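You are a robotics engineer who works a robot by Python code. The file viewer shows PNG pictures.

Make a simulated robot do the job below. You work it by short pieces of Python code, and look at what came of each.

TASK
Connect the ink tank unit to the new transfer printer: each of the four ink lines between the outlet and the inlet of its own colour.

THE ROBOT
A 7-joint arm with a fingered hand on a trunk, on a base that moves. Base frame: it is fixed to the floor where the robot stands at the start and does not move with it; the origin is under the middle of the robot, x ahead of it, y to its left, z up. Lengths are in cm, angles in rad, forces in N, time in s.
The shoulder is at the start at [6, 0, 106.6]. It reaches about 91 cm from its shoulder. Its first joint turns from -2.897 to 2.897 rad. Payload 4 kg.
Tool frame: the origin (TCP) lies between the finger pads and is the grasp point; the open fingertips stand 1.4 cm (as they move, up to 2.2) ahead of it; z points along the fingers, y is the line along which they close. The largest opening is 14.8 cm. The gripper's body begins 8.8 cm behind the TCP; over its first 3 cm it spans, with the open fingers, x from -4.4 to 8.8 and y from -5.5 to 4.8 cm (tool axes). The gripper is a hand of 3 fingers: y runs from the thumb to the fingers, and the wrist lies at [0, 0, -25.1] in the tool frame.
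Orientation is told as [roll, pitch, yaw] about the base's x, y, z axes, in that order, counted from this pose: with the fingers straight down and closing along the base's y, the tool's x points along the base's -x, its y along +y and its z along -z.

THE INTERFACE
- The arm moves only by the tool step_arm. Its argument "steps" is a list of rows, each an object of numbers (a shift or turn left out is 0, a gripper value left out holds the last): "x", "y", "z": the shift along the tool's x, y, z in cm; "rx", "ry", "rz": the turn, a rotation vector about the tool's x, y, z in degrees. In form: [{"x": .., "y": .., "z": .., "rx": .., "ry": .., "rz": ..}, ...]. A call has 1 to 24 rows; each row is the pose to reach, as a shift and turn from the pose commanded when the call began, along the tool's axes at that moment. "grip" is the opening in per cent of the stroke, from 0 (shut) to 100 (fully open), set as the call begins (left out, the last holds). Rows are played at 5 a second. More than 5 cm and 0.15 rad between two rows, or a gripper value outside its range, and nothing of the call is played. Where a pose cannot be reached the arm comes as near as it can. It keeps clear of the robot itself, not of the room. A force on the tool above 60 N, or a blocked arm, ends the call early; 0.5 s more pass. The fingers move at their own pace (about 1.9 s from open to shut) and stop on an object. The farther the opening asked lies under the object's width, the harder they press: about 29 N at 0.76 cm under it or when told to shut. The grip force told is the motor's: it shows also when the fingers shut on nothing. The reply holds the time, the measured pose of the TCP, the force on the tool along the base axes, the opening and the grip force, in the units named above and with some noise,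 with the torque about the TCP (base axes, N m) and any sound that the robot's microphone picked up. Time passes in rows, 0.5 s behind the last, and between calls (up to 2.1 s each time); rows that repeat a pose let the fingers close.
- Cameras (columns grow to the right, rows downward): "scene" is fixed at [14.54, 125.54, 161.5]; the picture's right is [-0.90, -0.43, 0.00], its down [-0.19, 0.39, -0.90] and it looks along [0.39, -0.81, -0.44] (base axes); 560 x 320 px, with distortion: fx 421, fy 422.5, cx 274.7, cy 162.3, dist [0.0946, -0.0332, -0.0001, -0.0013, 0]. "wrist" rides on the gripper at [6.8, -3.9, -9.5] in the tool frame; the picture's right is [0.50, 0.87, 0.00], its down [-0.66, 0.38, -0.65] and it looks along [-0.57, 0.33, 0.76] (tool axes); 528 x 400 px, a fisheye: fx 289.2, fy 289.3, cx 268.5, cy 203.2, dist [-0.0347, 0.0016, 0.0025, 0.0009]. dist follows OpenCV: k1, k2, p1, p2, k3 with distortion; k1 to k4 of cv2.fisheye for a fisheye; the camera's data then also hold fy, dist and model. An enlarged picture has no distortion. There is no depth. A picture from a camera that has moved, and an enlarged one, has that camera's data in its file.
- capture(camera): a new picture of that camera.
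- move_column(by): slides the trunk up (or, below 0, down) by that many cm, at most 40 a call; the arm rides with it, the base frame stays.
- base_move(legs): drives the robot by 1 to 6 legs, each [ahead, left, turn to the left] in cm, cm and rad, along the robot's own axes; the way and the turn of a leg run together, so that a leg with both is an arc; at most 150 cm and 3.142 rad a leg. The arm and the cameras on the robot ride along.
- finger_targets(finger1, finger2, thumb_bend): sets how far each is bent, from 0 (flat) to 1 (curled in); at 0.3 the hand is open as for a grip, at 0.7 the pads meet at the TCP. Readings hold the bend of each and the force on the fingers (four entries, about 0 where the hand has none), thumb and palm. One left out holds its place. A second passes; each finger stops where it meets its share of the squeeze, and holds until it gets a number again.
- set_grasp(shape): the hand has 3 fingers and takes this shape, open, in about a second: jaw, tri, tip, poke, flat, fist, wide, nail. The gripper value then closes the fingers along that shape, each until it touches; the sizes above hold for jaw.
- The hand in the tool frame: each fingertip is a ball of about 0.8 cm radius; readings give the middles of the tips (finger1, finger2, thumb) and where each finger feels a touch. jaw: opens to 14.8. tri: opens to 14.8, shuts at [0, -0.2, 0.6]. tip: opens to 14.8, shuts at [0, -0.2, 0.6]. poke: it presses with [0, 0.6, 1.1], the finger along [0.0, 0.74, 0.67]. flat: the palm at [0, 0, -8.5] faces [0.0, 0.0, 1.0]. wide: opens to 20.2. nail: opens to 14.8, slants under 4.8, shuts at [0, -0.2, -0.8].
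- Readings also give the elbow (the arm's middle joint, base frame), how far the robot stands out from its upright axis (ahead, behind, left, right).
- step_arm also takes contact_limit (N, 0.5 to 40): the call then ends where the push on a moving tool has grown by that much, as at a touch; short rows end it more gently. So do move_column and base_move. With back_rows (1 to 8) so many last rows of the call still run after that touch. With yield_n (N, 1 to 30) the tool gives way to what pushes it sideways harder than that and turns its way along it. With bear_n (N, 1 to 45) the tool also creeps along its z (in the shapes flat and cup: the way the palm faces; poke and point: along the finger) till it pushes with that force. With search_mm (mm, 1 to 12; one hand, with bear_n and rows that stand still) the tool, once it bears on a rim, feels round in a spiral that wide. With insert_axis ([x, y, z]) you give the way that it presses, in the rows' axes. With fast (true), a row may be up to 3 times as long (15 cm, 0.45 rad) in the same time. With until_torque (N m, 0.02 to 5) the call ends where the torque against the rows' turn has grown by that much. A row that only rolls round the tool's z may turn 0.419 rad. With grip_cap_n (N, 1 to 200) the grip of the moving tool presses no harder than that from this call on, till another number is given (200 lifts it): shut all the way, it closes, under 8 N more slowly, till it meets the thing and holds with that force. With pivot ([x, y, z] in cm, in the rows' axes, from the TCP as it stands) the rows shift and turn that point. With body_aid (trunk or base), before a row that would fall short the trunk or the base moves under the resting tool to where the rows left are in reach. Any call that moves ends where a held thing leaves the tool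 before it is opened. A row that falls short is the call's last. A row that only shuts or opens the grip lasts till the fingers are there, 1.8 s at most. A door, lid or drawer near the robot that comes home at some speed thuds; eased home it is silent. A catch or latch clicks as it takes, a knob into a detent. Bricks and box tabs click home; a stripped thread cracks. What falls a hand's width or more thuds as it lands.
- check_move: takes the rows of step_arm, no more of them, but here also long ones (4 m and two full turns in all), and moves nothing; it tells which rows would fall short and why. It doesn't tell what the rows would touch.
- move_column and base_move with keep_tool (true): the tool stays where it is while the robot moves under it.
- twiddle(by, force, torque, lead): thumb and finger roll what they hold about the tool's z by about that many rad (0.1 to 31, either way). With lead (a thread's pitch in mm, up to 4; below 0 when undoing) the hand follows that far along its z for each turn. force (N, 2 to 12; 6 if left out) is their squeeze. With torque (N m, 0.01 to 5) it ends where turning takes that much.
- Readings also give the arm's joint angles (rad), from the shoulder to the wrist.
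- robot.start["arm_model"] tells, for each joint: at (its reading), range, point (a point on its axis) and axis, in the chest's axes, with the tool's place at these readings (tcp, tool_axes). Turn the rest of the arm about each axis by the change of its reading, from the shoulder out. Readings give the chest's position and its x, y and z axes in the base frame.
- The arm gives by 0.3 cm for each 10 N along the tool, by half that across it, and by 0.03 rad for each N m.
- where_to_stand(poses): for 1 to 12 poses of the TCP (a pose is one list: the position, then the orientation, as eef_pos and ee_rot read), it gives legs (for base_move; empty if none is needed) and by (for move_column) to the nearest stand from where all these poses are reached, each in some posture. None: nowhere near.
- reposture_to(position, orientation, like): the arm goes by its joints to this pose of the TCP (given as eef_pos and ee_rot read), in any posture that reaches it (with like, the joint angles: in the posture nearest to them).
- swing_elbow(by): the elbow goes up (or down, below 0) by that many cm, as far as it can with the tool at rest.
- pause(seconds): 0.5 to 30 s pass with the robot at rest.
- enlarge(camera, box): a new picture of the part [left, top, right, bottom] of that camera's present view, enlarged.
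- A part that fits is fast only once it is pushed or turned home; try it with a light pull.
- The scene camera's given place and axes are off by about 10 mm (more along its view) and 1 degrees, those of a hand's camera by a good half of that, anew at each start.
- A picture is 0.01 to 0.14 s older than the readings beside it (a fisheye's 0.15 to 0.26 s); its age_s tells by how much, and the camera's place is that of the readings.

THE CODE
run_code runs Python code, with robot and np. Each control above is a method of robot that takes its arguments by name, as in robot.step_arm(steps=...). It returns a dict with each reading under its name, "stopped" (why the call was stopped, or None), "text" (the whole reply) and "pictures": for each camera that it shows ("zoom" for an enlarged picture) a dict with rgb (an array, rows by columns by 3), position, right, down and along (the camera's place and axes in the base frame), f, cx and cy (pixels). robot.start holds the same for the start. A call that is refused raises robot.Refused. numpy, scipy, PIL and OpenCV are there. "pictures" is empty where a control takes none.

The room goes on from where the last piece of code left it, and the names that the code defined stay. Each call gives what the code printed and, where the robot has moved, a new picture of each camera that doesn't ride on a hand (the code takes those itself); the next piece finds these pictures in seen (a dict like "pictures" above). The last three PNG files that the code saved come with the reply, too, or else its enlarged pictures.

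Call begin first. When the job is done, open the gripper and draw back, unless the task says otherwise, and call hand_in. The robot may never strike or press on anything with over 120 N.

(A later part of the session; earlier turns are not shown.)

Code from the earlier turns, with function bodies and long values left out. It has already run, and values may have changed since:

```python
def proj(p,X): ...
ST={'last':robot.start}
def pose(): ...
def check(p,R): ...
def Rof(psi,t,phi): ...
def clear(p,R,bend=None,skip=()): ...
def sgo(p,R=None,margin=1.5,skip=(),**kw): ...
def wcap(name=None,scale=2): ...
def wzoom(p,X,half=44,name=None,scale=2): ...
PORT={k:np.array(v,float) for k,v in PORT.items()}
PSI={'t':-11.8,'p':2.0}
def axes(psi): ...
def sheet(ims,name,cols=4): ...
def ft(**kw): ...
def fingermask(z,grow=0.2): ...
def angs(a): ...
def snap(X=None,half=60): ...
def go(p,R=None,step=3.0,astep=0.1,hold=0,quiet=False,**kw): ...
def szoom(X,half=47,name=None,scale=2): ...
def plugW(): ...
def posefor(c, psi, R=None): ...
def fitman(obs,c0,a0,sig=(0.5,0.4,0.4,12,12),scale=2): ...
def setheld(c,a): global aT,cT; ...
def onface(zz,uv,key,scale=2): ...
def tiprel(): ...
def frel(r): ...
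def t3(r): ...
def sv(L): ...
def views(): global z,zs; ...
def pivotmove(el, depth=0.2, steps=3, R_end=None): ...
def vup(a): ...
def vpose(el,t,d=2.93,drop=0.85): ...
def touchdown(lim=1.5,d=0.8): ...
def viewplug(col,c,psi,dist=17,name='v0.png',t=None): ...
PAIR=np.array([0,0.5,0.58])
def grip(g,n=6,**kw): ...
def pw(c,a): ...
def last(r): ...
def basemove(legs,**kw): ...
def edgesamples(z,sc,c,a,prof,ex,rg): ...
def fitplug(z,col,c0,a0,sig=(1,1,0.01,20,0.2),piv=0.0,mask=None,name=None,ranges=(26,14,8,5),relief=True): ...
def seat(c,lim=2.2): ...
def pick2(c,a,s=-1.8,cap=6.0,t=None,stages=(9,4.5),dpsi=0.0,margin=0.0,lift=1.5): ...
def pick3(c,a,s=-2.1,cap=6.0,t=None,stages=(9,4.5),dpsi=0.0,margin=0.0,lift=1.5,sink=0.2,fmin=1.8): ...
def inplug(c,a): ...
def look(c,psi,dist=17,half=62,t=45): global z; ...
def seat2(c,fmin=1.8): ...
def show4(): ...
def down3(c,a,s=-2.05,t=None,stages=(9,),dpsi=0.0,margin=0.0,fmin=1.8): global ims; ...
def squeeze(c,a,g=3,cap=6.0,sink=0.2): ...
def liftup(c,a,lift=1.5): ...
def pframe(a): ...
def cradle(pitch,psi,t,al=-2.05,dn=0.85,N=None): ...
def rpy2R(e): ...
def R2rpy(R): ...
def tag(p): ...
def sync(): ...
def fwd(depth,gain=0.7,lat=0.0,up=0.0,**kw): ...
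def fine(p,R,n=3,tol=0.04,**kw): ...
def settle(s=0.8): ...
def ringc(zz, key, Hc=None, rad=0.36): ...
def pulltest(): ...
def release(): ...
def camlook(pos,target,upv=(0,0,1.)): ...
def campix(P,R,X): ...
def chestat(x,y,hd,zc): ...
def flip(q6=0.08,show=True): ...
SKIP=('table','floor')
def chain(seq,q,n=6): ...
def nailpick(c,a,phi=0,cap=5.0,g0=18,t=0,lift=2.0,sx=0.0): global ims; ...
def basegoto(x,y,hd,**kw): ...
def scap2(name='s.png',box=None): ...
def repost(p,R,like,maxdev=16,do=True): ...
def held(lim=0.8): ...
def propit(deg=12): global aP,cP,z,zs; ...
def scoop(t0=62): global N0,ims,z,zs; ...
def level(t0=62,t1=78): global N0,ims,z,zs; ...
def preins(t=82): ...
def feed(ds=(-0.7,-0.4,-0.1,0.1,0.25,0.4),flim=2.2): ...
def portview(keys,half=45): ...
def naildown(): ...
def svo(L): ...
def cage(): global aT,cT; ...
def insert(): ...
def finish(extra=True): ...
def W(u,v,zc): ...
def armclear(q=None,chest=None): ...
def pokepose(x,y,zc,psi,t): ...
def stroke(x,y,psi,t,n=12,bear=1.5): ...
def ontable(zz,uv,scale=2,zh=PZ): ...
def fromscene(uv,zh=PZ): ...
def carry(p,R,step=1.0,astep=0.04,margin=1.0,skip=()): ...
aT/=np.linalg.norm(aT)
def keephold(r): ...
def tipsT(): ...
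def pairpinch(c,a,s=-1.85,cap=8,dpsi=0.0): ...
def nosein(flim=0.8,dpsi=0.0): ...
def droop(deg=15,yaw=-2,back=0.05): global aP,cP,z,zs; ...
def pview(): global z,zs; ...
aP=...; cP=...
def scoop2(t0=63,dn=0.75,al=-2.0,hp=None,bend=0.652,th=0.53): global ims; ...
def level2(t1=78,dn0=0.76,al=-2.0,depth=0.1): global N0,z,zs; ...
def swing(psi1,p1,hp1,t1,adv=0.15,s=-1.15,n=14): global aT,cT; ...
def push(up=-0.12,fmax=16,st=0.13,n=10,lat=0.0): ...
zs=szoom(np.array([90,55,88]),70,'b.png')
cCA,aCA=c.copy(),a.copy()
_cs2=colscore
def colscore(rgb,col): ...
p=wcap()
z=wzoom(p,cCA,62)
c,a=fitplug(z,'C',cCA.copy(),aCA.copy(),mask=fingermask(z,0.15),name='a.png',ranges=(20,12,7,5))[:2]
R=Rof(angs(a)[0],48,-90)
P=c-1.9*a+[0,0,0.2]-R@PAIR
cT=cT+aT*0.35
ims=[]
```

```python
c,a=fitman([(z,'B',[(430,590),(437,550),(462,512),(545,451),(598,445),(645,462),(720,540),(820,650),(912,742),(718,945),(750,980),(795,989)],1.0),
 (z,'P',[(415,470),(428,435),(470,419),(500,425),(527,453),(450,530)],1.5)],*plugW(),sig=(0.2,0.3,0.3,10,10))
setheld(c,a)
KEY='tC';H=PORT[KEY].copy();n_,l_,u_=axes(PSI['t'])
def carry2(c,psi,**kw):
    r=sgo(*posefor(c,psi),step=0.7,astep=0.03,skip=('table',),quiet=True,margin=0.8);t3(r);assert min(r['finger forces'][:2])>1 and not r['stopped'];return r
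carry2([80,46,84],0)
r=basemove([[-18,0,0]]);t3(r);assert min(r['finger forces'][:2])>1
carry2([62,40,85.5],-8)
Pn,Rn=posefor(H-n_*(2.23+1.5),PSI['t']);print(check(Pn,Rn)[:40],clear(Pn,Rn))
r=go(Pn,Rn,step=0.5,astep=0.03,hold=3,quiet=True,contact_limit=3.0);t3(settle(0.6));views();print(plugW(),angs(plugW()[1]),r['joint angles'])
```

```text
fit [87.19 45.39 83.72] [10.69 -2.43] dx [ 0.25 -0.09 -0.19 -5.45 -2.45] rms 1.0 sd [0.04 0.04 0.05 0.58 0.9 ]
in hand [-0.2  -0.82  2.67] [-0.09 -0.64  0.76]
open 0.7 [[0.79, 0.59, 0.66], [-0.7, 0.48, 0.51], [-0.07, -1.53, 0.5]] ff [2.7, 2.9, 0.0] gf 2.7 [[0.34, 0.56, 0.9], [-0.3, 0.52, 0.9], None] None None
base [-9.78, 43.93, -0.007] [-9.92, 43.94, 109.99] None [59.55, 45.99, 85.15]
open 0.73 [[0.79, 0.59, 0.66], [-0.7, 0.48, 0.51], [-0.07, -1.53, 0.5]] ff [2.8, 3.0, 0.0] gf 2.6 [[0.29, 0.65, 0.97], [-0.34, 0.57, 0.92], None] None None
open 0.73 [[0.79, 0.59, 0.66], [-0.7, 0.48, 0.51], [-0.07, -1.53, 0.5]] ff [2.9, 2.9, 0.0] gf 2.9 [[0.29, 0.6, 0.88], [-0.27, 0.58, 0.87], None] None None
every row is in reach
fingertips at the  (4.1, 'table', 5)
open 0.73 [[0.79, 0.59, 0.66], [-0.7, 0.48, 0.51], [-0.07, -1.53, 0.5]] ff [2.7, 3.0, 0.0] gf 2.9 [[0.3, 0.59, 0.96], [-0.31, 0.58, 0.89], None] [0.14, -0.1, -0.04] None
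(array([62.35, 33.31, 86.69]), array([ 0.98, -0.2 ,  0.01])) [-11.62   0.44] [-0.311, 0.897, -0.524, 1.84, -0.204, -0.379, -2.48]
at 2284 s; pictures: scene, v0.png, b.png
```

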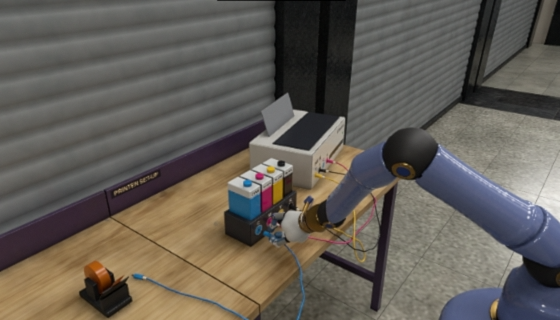

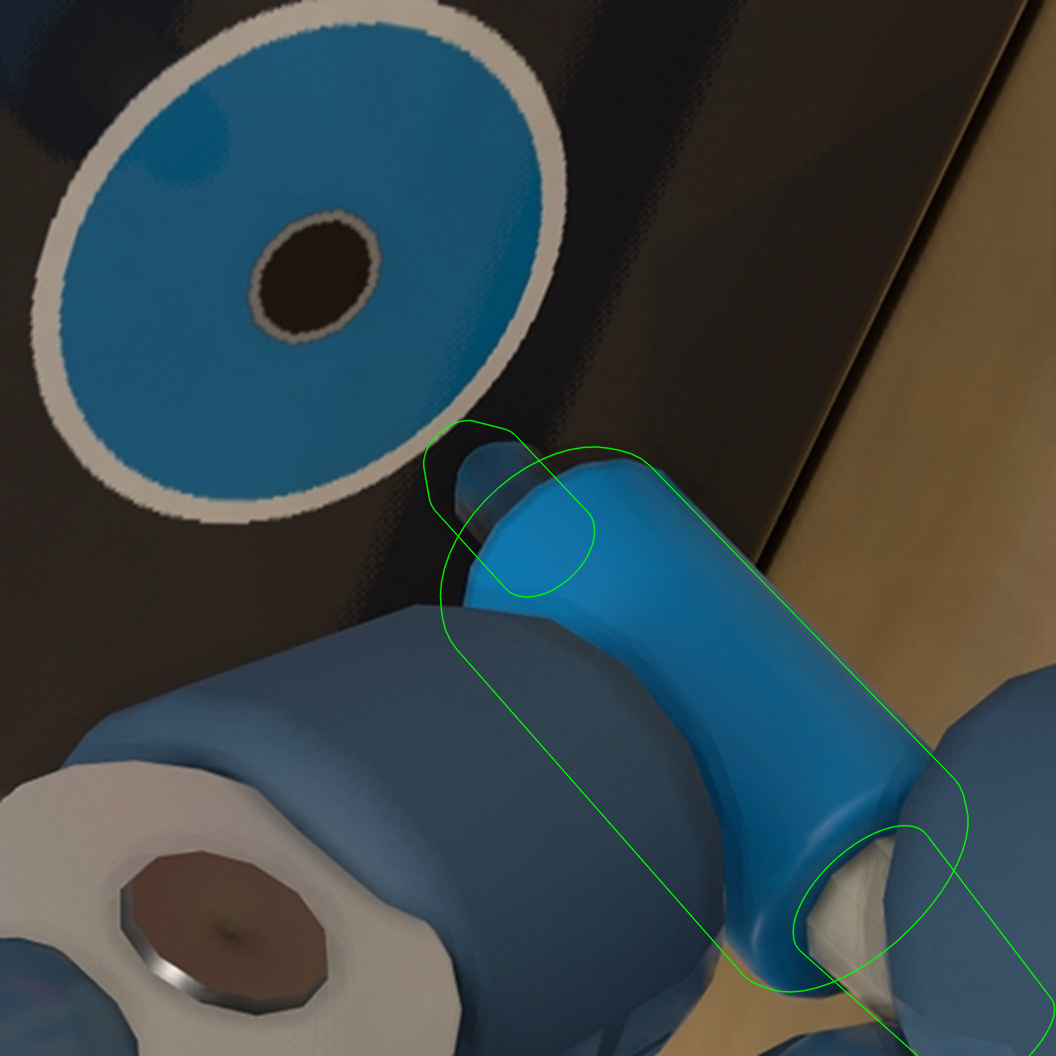

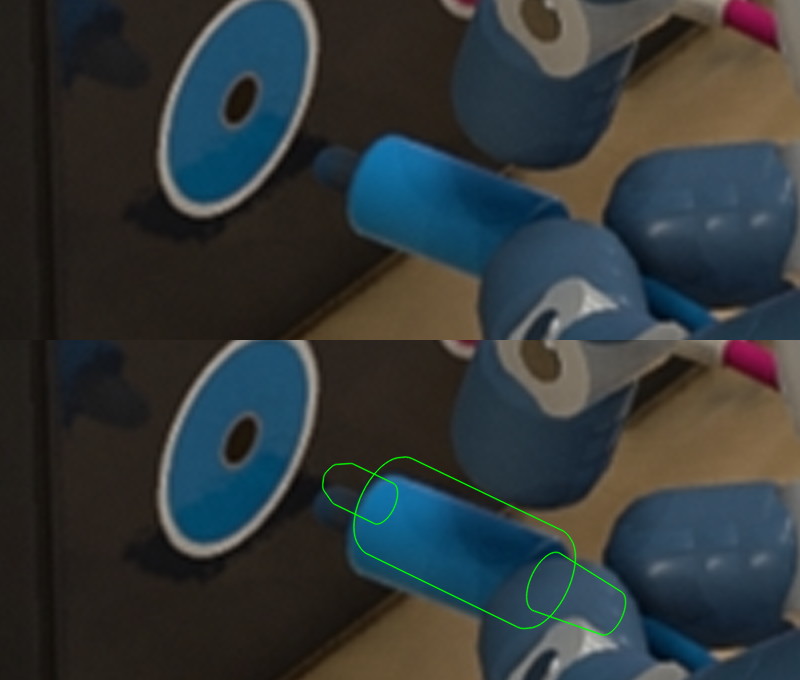

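```python
H=onface(z,(315,277),KEY);print(H,H-PORT[KEY])
off=(proj(zs,[H])[0]+.5)*2-.5-sv([(240,100)])[0];print(off)
c,a=fitman([(z,'B',[(464,600),(472,562),(497,525),(580,466),(630,460),(665,475),(740,548),(830,640),(930,745),(722,945),(760,988),(810,997)],1.0),
 (z,'P',[(455,490),(465,457),(495,442),(525,446),(555,478),(482,548)],1.5),
 (zs,'B',svo([(392,135),(450,158),(540,197),(349,205),(358,230),(410,252),(475,277),(363,158)]),0.7),
 (zs,'P',svo([(314,165),(335,146),(333,186)]),1.0)],*plugW(),sig=(0.3,0.5,0.5,10,10))
setheld(c,a)
nosein(0.9);print(angs(pose()[1][:,2]),frel(ST['last']))
```

```text
[65.98 32.52 86.62] [-0.01 -0.07 -0.01]
[-0.32 -1.5 ]
fit [62.37 33.37 86.54] [-10.43  -2.21] dx [ 0.01 -0.07 -0.15 -1.18 -2.66] rms 1.03 sd [0.01 0.01 0.02 0.4  0.56]
in hand [-0.27 -0.71  2.77] [-0.11 -0.6   0.79]
tip [-0.85 -0.02 -0.01] F [ 0.14  0.07 -0.45] ff [2.8, 3.0, 0.0] [[0.79, 0.59, 0.66], [-0.07, -1.53, 0.5]] None []
tip [-0.4  -0.   -0.16] F [ 0.17  0.21 -0.02] ff [2.8, 2.9, 0.0] [[0.79, 0.59, 0.66], [-0.07, -1.53, 0.5]] None []
tip [-0.34 -0.05  0.  ] F [-0.   -0.04 -0.27] ff [2.8, 3.0, 0.1] [[0.79, 0.59, 0.66], [-0.07, -1.53, 0.5]] None []
tip [0.01 0.02 0.09] F [-0.98  0.24 -0.08] ff [3.2, 3.1, 0.0] [[0.79, 0.59, 0.66], [-0.07, -1.53, 0.5]] None []
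[-17.67 -37.48] [-0.99  0.12 -0.6 ]
at 2290 s; pictures: scene, v0.png, b.png
```

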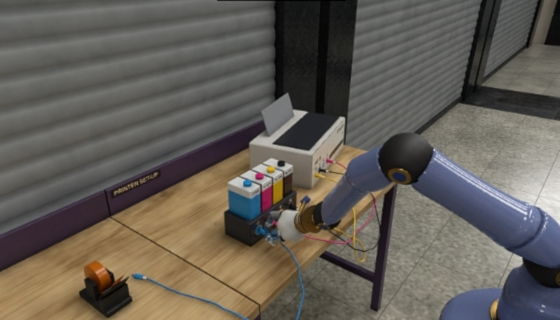

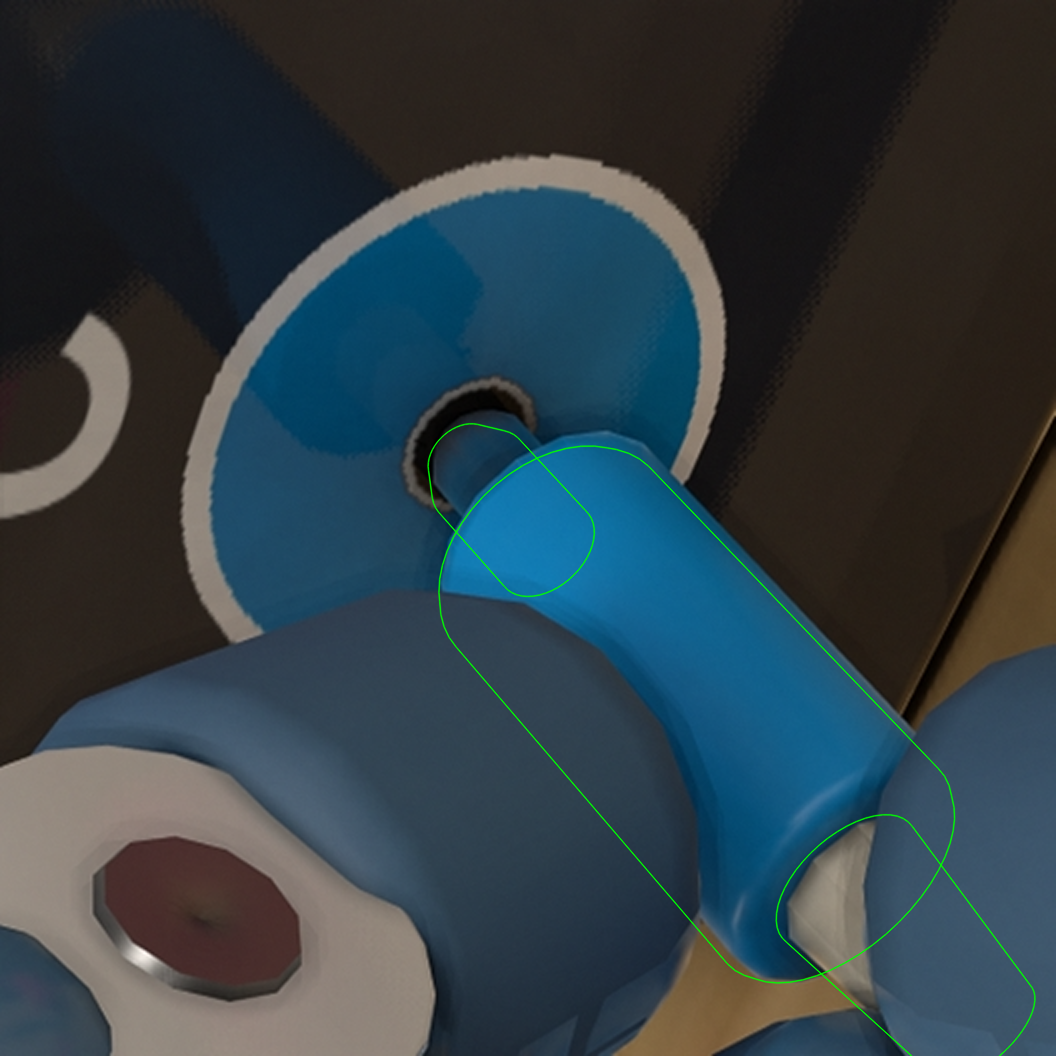

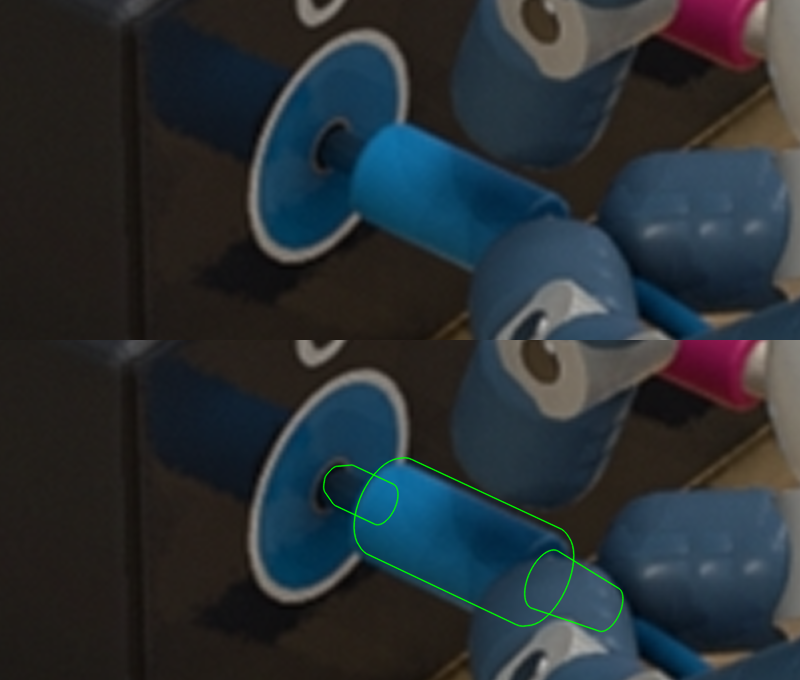

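```python
r=fwd(tiprel()[0]+0.08,gain=0.0)
droop(18,yaw=0,back=0.0);print(frel(ST['last']))
```

```text
tip [0.05 0.07 0.07] F [-1.36  0.18 -0.15] ff [3.4, 3.2, 0.0] [[0.76, 0.62, 0.65], [-0.07, -1.53, 0.5]] None []
clear (1.7, 'table', 8)
open 0.79 [[0.76, 0.62, 0.65], [-0.86, 0.61, 0.55], [-0.07, -1.53, 0.5]] ff [2.9, 2.9, 0.1] gf 3.1 [[0.33, 0.63, 1.07], [-0.21, 0.75, 0.88], None] [-0.7, 0.15, 0.01] None
tips in plug frame: along [-2.68 -2.57 -1.42] lat [-0.84  0.78 -0.16] up [0.27 0.35 2.08]
[-11.58  17.68]
[-0.72  0.01  0.01]
at 2294 s; pictures: scene, v0.png, b.png
```

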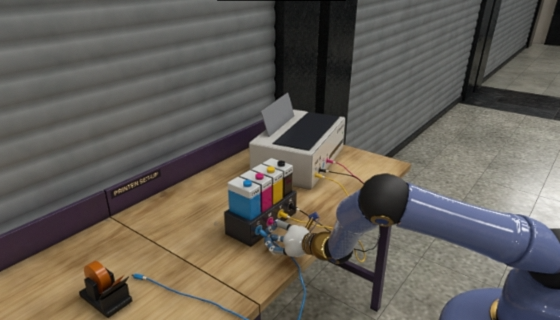

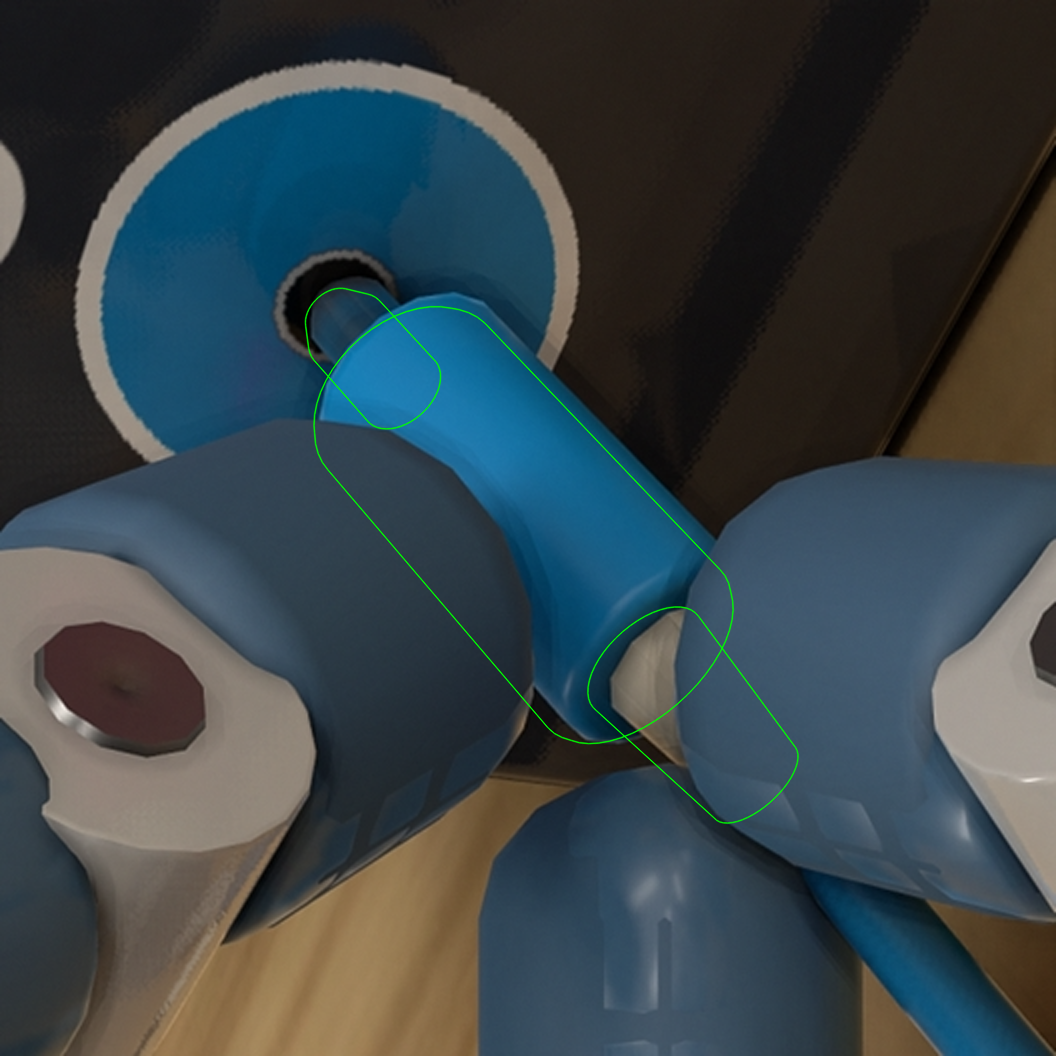

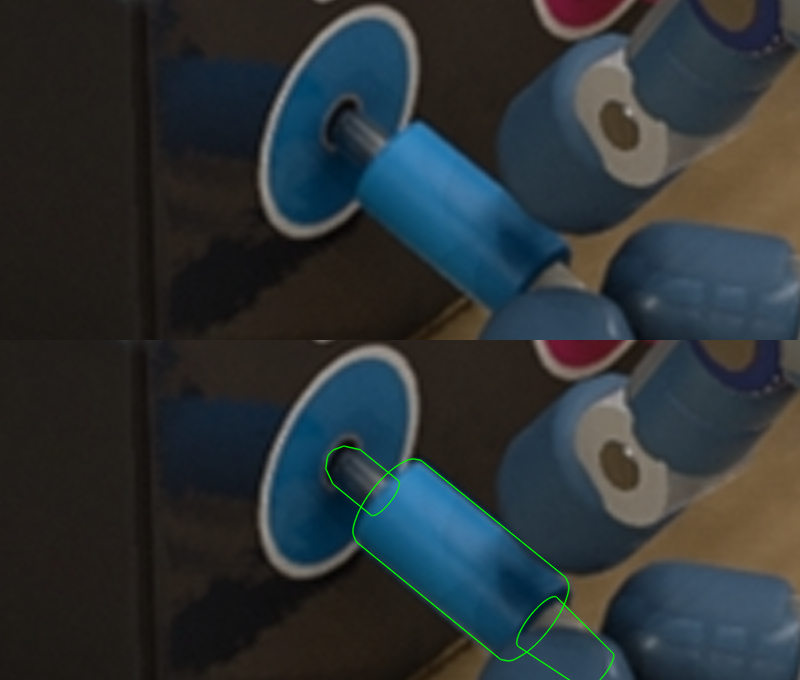

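```python
r=ft(finger1=0.655,finger2=0.655,thumb_bend=0.53);r=settle(0.5);t3(r);pview()
```

```text
open 3.53 [[1.32, 0.92, 0.72], [-1.39, 0.79, 0.64], [0.06, -3.84, 0.61]] ff [0.1, 0.0, 0.1] gf 0.1 None [0.11, 0.59, 0.11] None
at 2296 s; pictures: scene, v0.png, b.png
```

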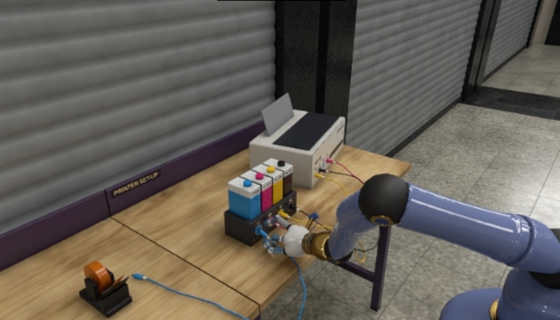

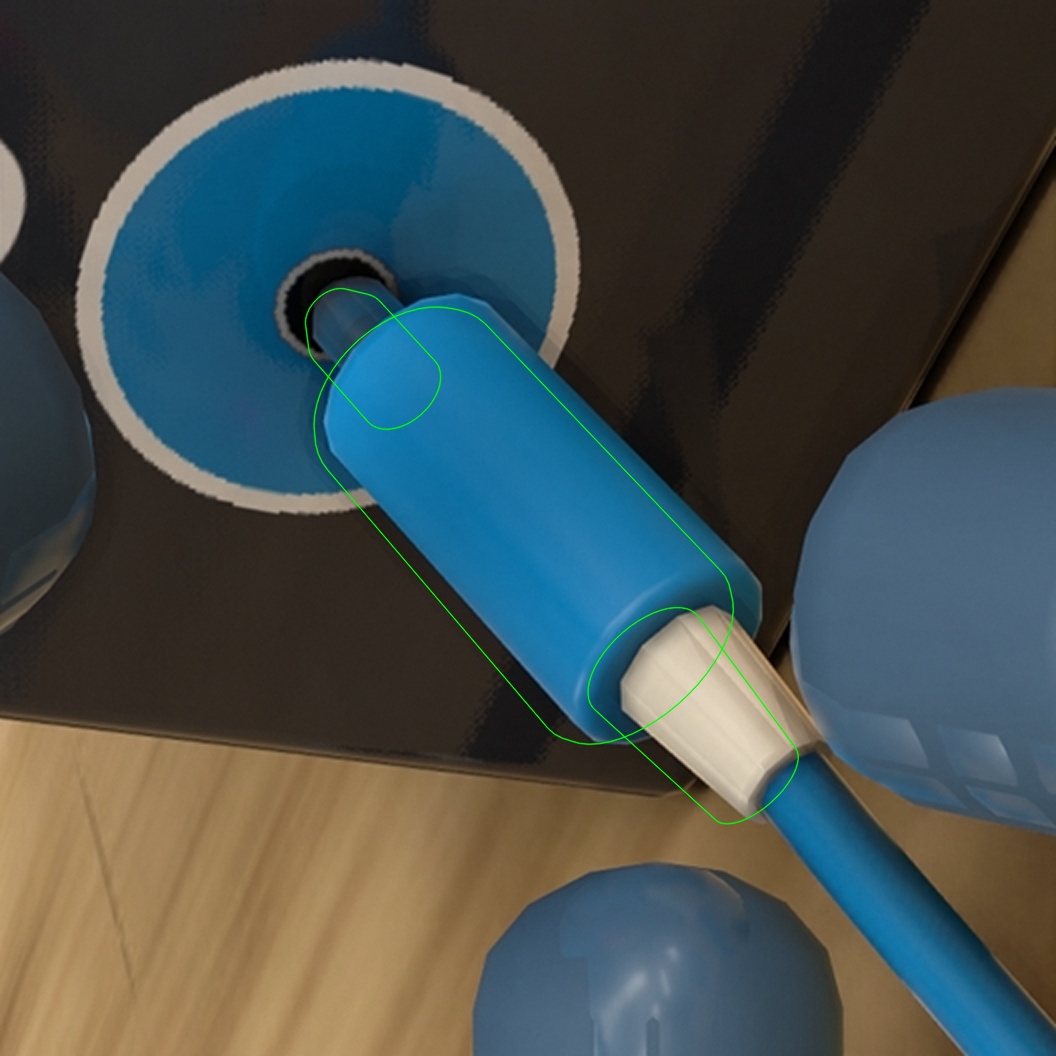

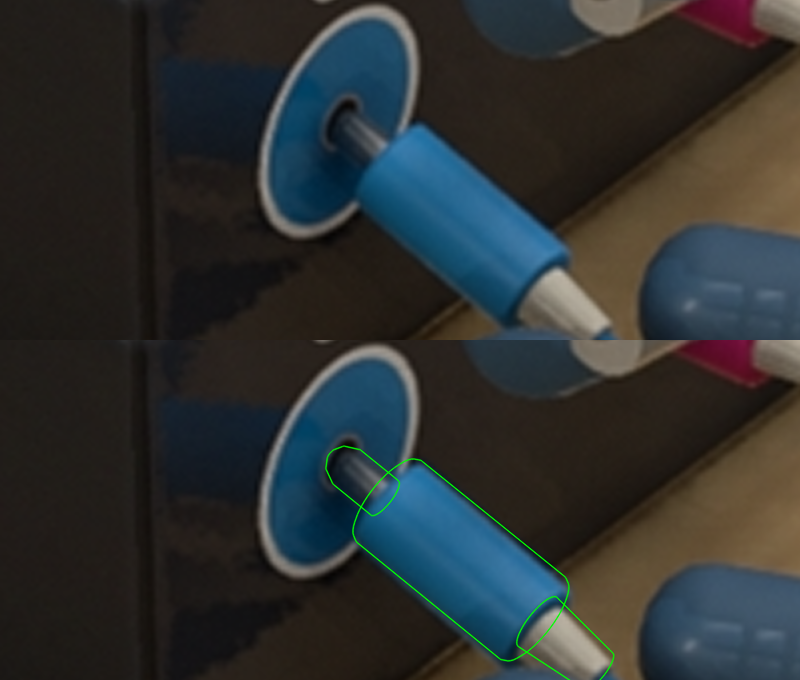

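```python
cP,aP=fitman([(z,'B',[(324,420),(333,378),(330,446),(420,545),(520,660),(597,740),(412,301),(458,294),(490,305),(580,400),(680,503),(760,585),(762,618)],1.0),
 (z,'R',[(622,705),(750,815),(820,745),(770,665)],1.0),
 (z,'P',[(311,320),(325,292),(355,279),(385,287),(408,305)],1.5),
 (zs,'B',svo([(418,124),(490,183),(565,245),(358,198),(430,262),(505,326),(380,158)]),0.7)],cP,aP,sig=(0.3,0.5,0.5,12,12))
print(cP+2.23*aP-H)
r=ft(finger1=0.645,finger2=0.645,thumb_bend=0.50)
scoop();sheet(ims,'a.png',2);szoom(cP,47,'b.png')
```

```text
fit [64.   32.84 85.86] [-13.47  21.68] dx [-0.06  0.09 -0.07  1.76  4.02] rms 1.58 sd [0.02 0.01 0.02 0.62 0.83]
[ 0.03 -0.17  0.06]
clear (0.65, 'table', 5)
tips in plug frame: along [-1.77 -1.81  2.4 ] lat [-1.47  1.86  0.2 ] up [-0.09 -0.02  3.52]
tips in plug frame: along [-2.64 -2.68  1.54] lat [-1.7   1.63 -0.03] up [-1.55 -1.49  2.05]
tips in plug frame: along [-2.18 -2.22  1.54] lat [-0.92  0.62 -0.03] up [-1.15 -1.11  2.05]
open 3.52 [[0.84, 0.42, 0.61], [-0.7, 0.4, 0.6], [0.02, -4.5, 0.63]] ff [0.1, 0.0, 0.0] gf 0.0 None [-0.07, 0.36, -0.31] None
at 2303 s; pictures: scene, a.png, b.png
```

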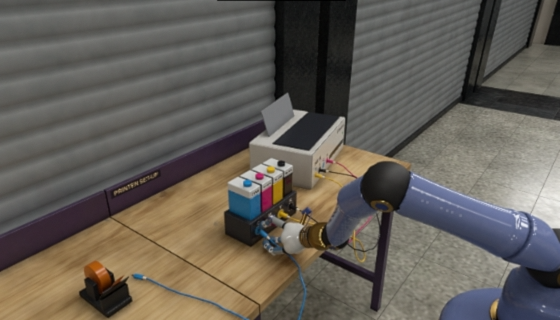

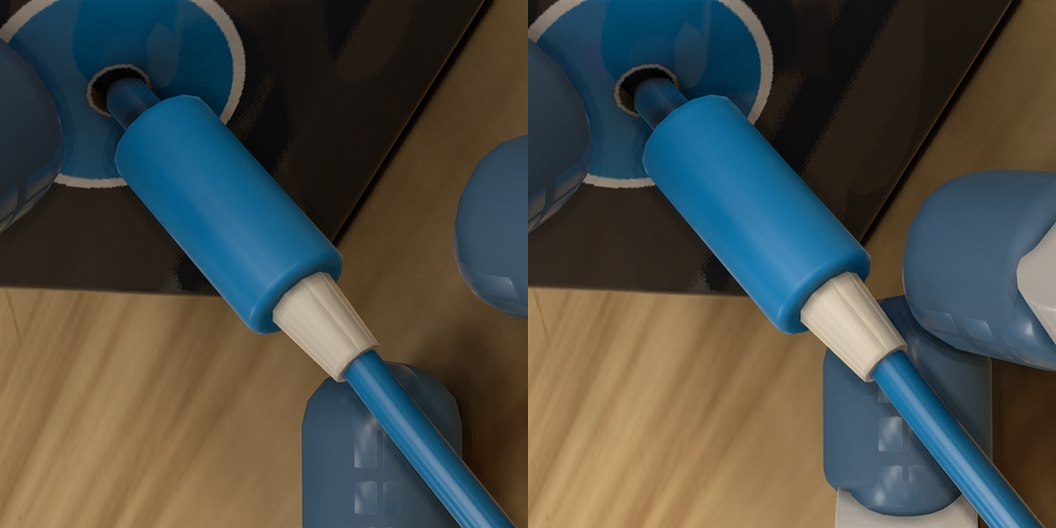

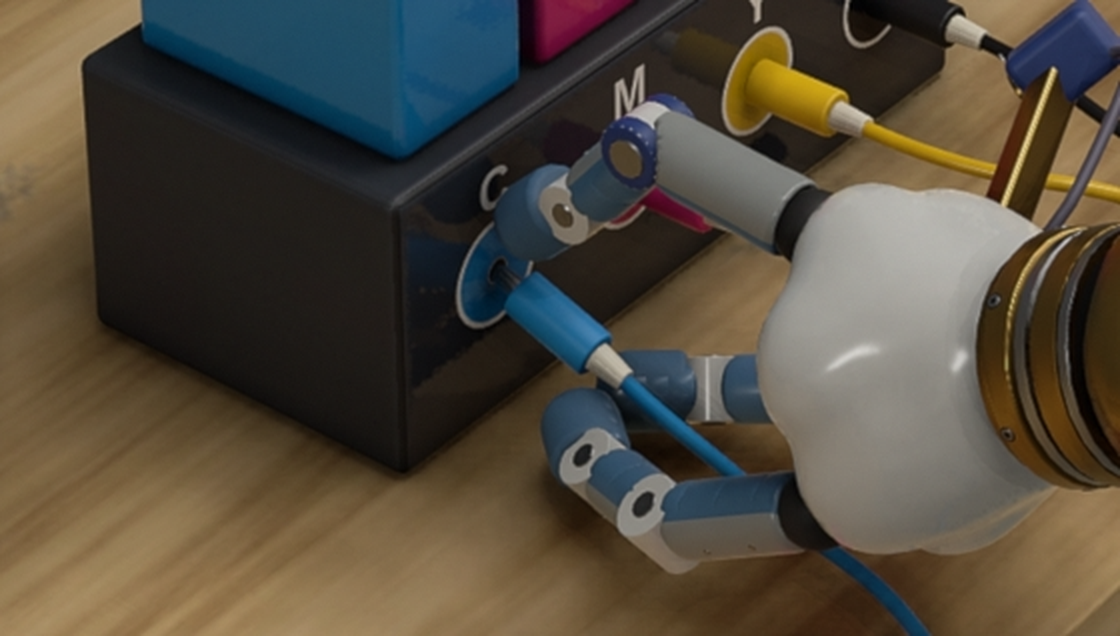

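```python
level2(dn0=1.05,al=-2.12,depth=0.1)
```

```text
(0.95, 'tank', 17)
None
open 3.52 [[0.84, 0.42, 0.61], [-0.7, 0.4, 0.6], [0.02, -4.5, 0.63]] ff [0.0, 0.0, 0.1] gf 0.1 None [-0.3, 0.05, -0.21] None
at 2306 s; pictures: scene, v0.png, b.png
```

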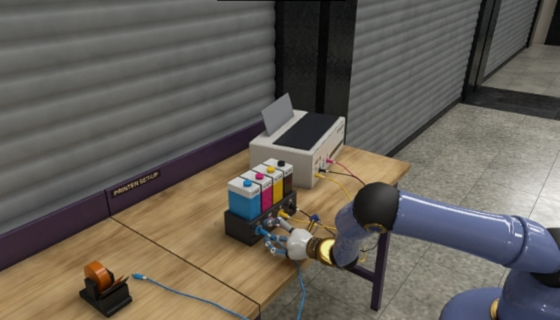

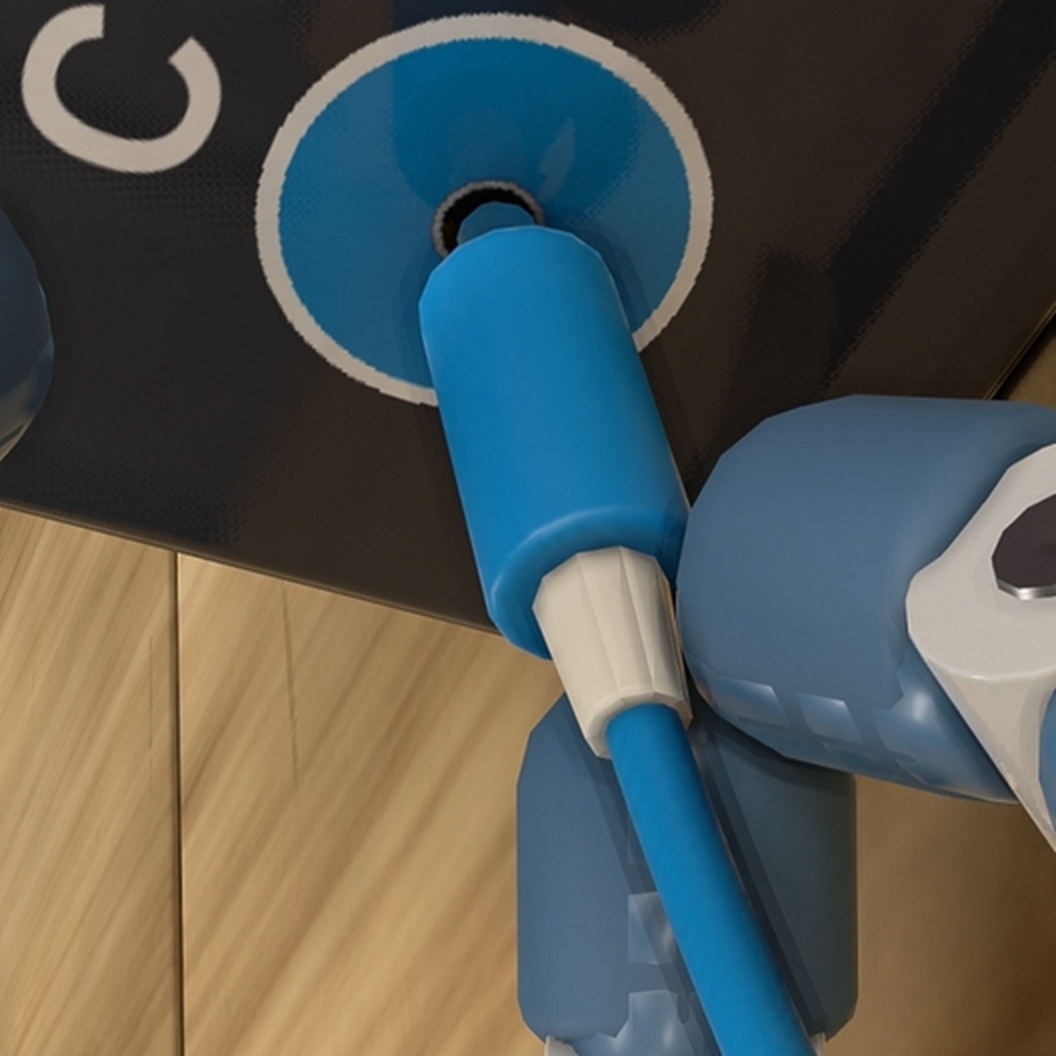

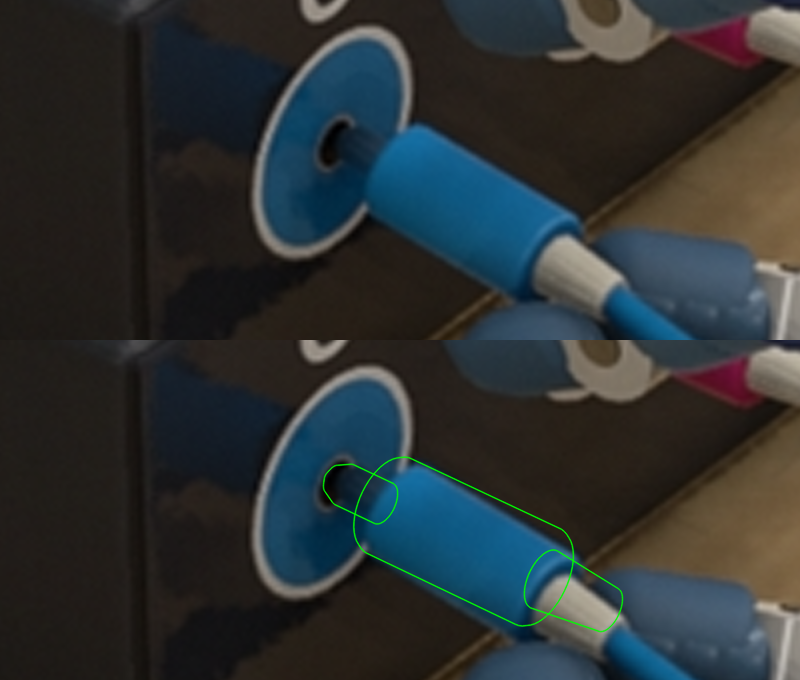

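```python
if cage(): preins()
print(ST['last']['joint angles'],armclear())
```

```text
open 0.57 [[0.76, 0.47, 0.64], [-0.66, 0.41, 0.59], [0.02, -1.53, 0.62]] ff [0.7, 0.6, 0.9] gf 0.5 [[0.17, 0.06, 0.55], [-0.08, 0.05, 0.56], [0.15, -0.99, 1.03]] [-0.7, 0.27, 0.18] None
open 0.19 [[0.81, 0.47, 0.6], [-0.68, 0.5, 0.63], [0.12, -1.03, 0.78]] ff [2.3, 2.1, 3.9] gf 4.4 [[0.19, 0.02, 0.77], [-0.23, 0.14, 0.7], [-0.08, -0.33, 0.73]] [0.18, 0.5, -0.06] None
open 0.1 [[0.75, 0.42, 0.58], [-0.68, 0.5, 0.63], [0.05, -1.0, 0.57]] ff [6.7, 6.9, 9.0] gf 10.1 [[0.17, 0.08, 0.67], [-0.2, 0.17, 0.48], [-0.01, -0.34, 0.68]] [-0.13, -0.25, 0.63] None
  held? [6.7, 6.9, 9.0] [[0.17, 0.08, 0.67], [-0.2, 0.17, 0.48], [-0.01, -0.34, 0.68]] [60.9 33.6 86. ] [-0.39  1.25 -0.61  1.86  0.2  -1.09 -2.58]
(1.52, 'table', 0)
open 0.1 [[0.75, 0.42, 0.58], [-0.68, 0.5, 0.63], [0.05, -1.0, 0.57]] ff [6.7, 7.0, 9.0] gf 10.0 [[0.21, 0.1, 0.74], [-0.15, 0.13, 0.6], [0.0, -0.42, 0.74]] [0.06, -0.22, -0.4] None
[-0.407, 1.271, -0.613, 1.881, 0.267, -1.192, -2.588] (11.6, 'table')
at 2318 s; pictures: scene, a.png, v0.png, b.png
```

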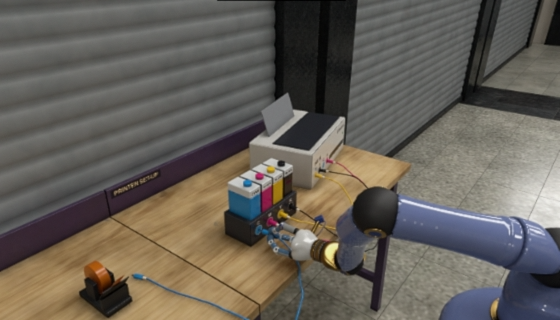

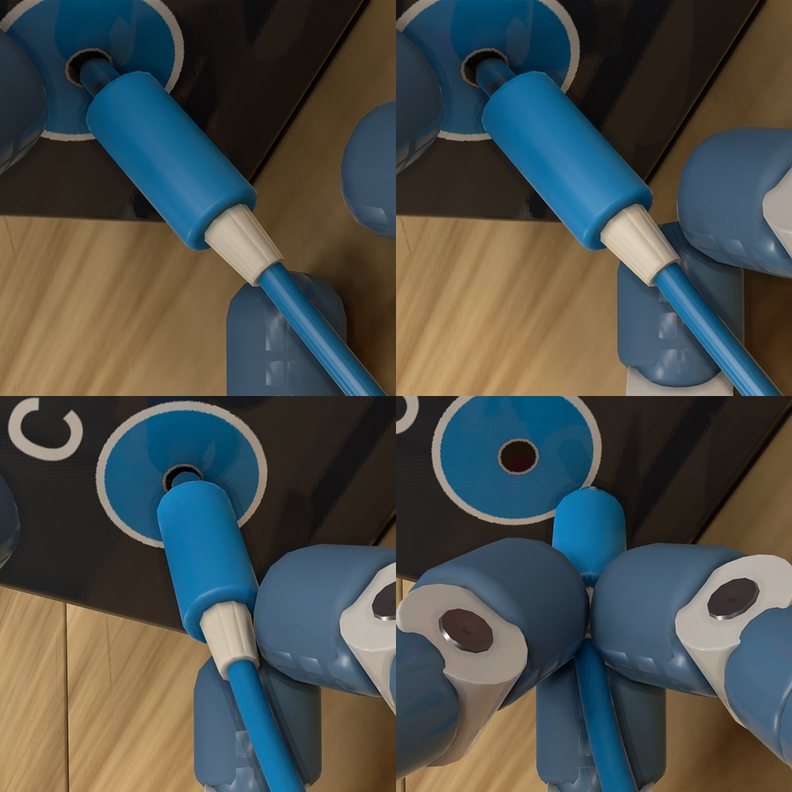

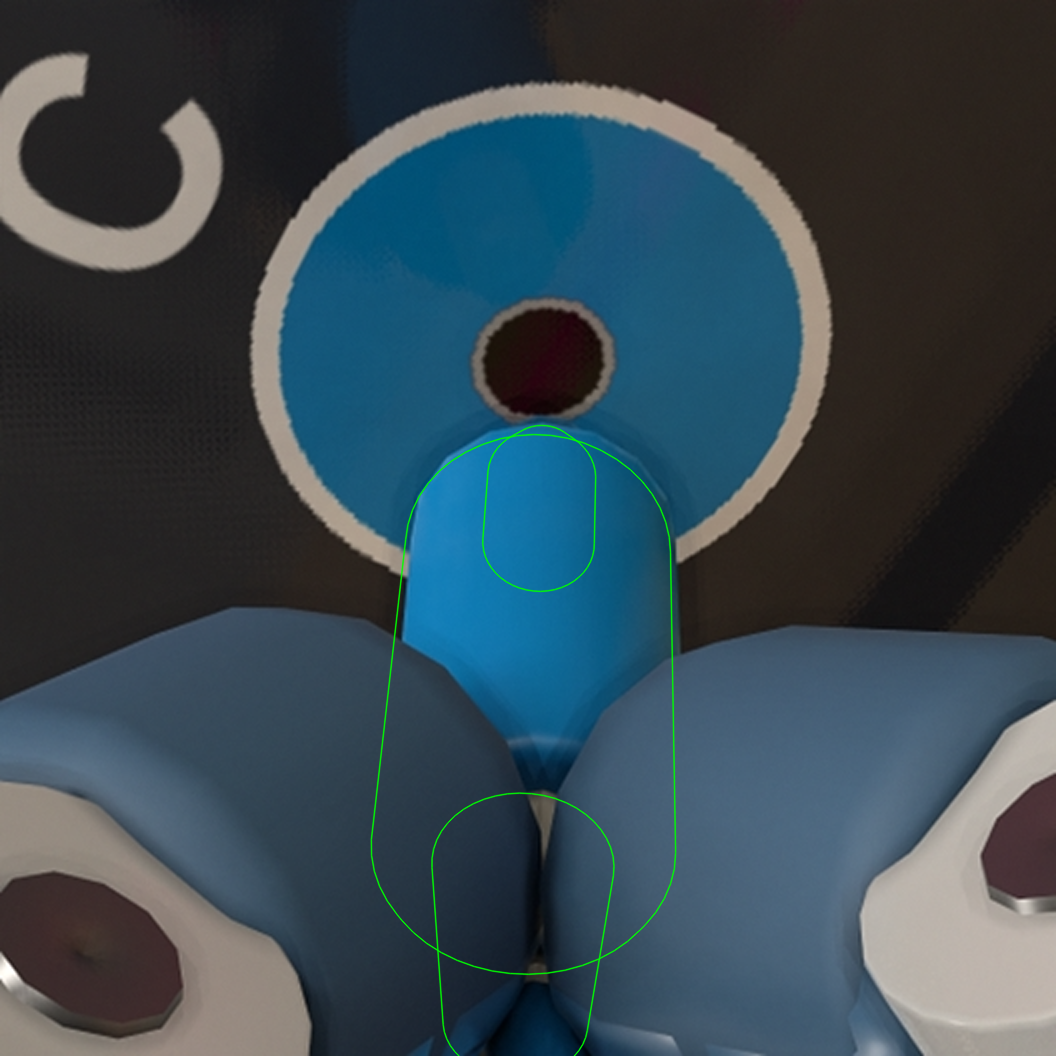

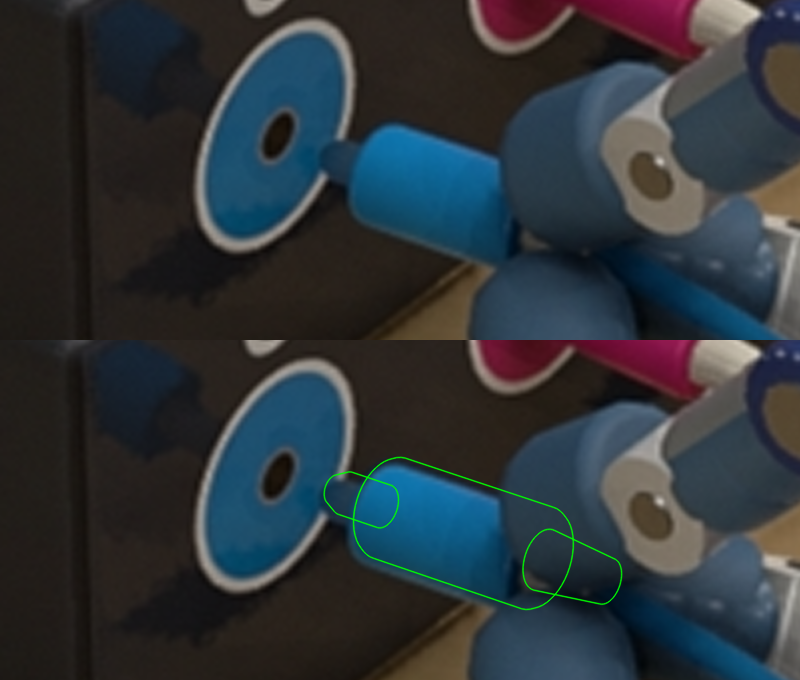

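```python
H=onface(z,(543,361),KEY);print(H,H-PORT[KEY])
off=(proj(zs,[H])[0]+.5)*2-.5-sv([(278,135)])[0];print(off)
c,a=fitman([(z,'B',[(403,635),(409,560),(420,495),(447,457),(495,430),(550,424),(600,433),(645,462),(672,515),(678,590),(681,650)],1.0),
 (z,'P',[(542,416)],2.0),
 (zs,'B',svo([(394,124),(440,138),(495,158),(349,198),(360,222),(420,244),(495,268),(364,146)]),0.7),
 (zs,'P',svo([(320,162),(342,140),(340,185)]),1.0)],*plugW(),sig=(0.3,0.5,0.5,10,10))
setheld(c,a);print(tiprel())
ok=insert();print(ok)
```

```text
[65.97 32.46 86.68] [-0.03 -0.13  0.05]
[ 0.83 -4.47]
fit [63.05 33.08 87.02] [-11.38  -7.16] dx [ 0.09  0.05 -0.03 -0.71  0.58] rms 0.43 sd [0.02 0.01 0.01 0.81 0.58]
in hand [ 0.05 -0.17  2.73] [-0.   -0.01  1.  ]
[-0.77  0.03  0.06]
tip [-0.85  0.03 -0.05] F [-0.26 -0.06 -0.61] ff [6.7, 6.9, 9.0] [[0.75, 0.42, 0.58], [0.05, -1.0, 0.57]] None []
tip [-0.43  0.08 -0.06] F [-0.14  0.29 -0.05] ff [6.7, 7.0, 9.0] [[0.75, 0.42, 0.58], [0.05, -1.0, 0.57]] None []
tip [-0.04 -0.05 -0.08] F [-0.18  0.24 -0.53] ff [6.6, 7.0, 9.1] [[0.75, 0.42, 0.58], [0.05, -1.0, 0.57]] None []
tip [ 0.08 -0.12 -0.12] F [-1.61  0.02  0.04] ff [6.8, 7.4, 9.0] [[0.75, 0.42, 0.58], [0.05, -1.0, 0.57]] None []
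tip [0.15 0.08 0.02] F [-2.2   0.08  0.17] ff [7.0, 7.5, 9.1] [[0.75, 0.42, 0.58], [0.05, -1.0, 0.57]] None []
 level by -0.3937657033869416
tip [ 0.32 -0.21 -0.13] F [-3.6  -0.15 -0.05] ff [7.0, 7.3, 9.6] [[0.75, 0.42, 0.58], [0.05, -1.0, 0.57]] None []
tip [ 0.19 -0.08 -0.24] F [-3.79  0.39  0.79] ff [8.0, 9.0, 11.7] [[0.63, 0.4, 0.67], [0.05, -1.0, 0.57]] None []
tip [ 0.46  0.02 -0.02] F [-5.74  0.04  0.78] ff [8.2, 9.4, 12.0] [[0.64, 0.56, 0.56], [0.05, -1.0, 0.57]] None []
tip [ 0.51  0.01 -0.37] F [-6.47 -0.06  0.63] ff [8.5, 9.7, 12.8] [[0.6, 0.48, 0.56], [0.01, -0.95, 0.59]] None []
tip [ 0.44 -0.02 -0.42] F [-8.18 -0.31  0.79] ff [8.9, 10.0, 13.0] [[0.6, 0.48, 0.56], [0.01, -0.95, 0.59]] None []
tip [ 0.64 -0.02 -0.46] F [-10.14  -0.13   1.34] ff [8.9, 10.7, 13.9] [[0.6, 0.48, 0.56], [0.01, -0.95, 0.59]] None []
tip [ 0.63 -0.03 -0.5 ] F [-11.56  -0.05   1.45] ff [9.4, 11.0, 14.3] [[0.6, 0.48, 0.56], [0.01, -0.95, 0.59]] None []
tip [ 0.79 -0.08 -0.26] F [-10.1    0.17   0.91] ff [9.5, 11.0, 13.5] [[0.6, 0.48, 0.56], [0.01, -0.95, 0.59]] None []
tip [ 1.08 -0.05 -0.46] F [-10.03  -0.03   0.66] ff [9.7, 10.8, 13.7] [[0.6, 0.48, 0.56], [0.01, -0.95, 0.59]] None ['heard: snap']
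True
at 2335 s; pictures: scene, v0.png, b.png
```

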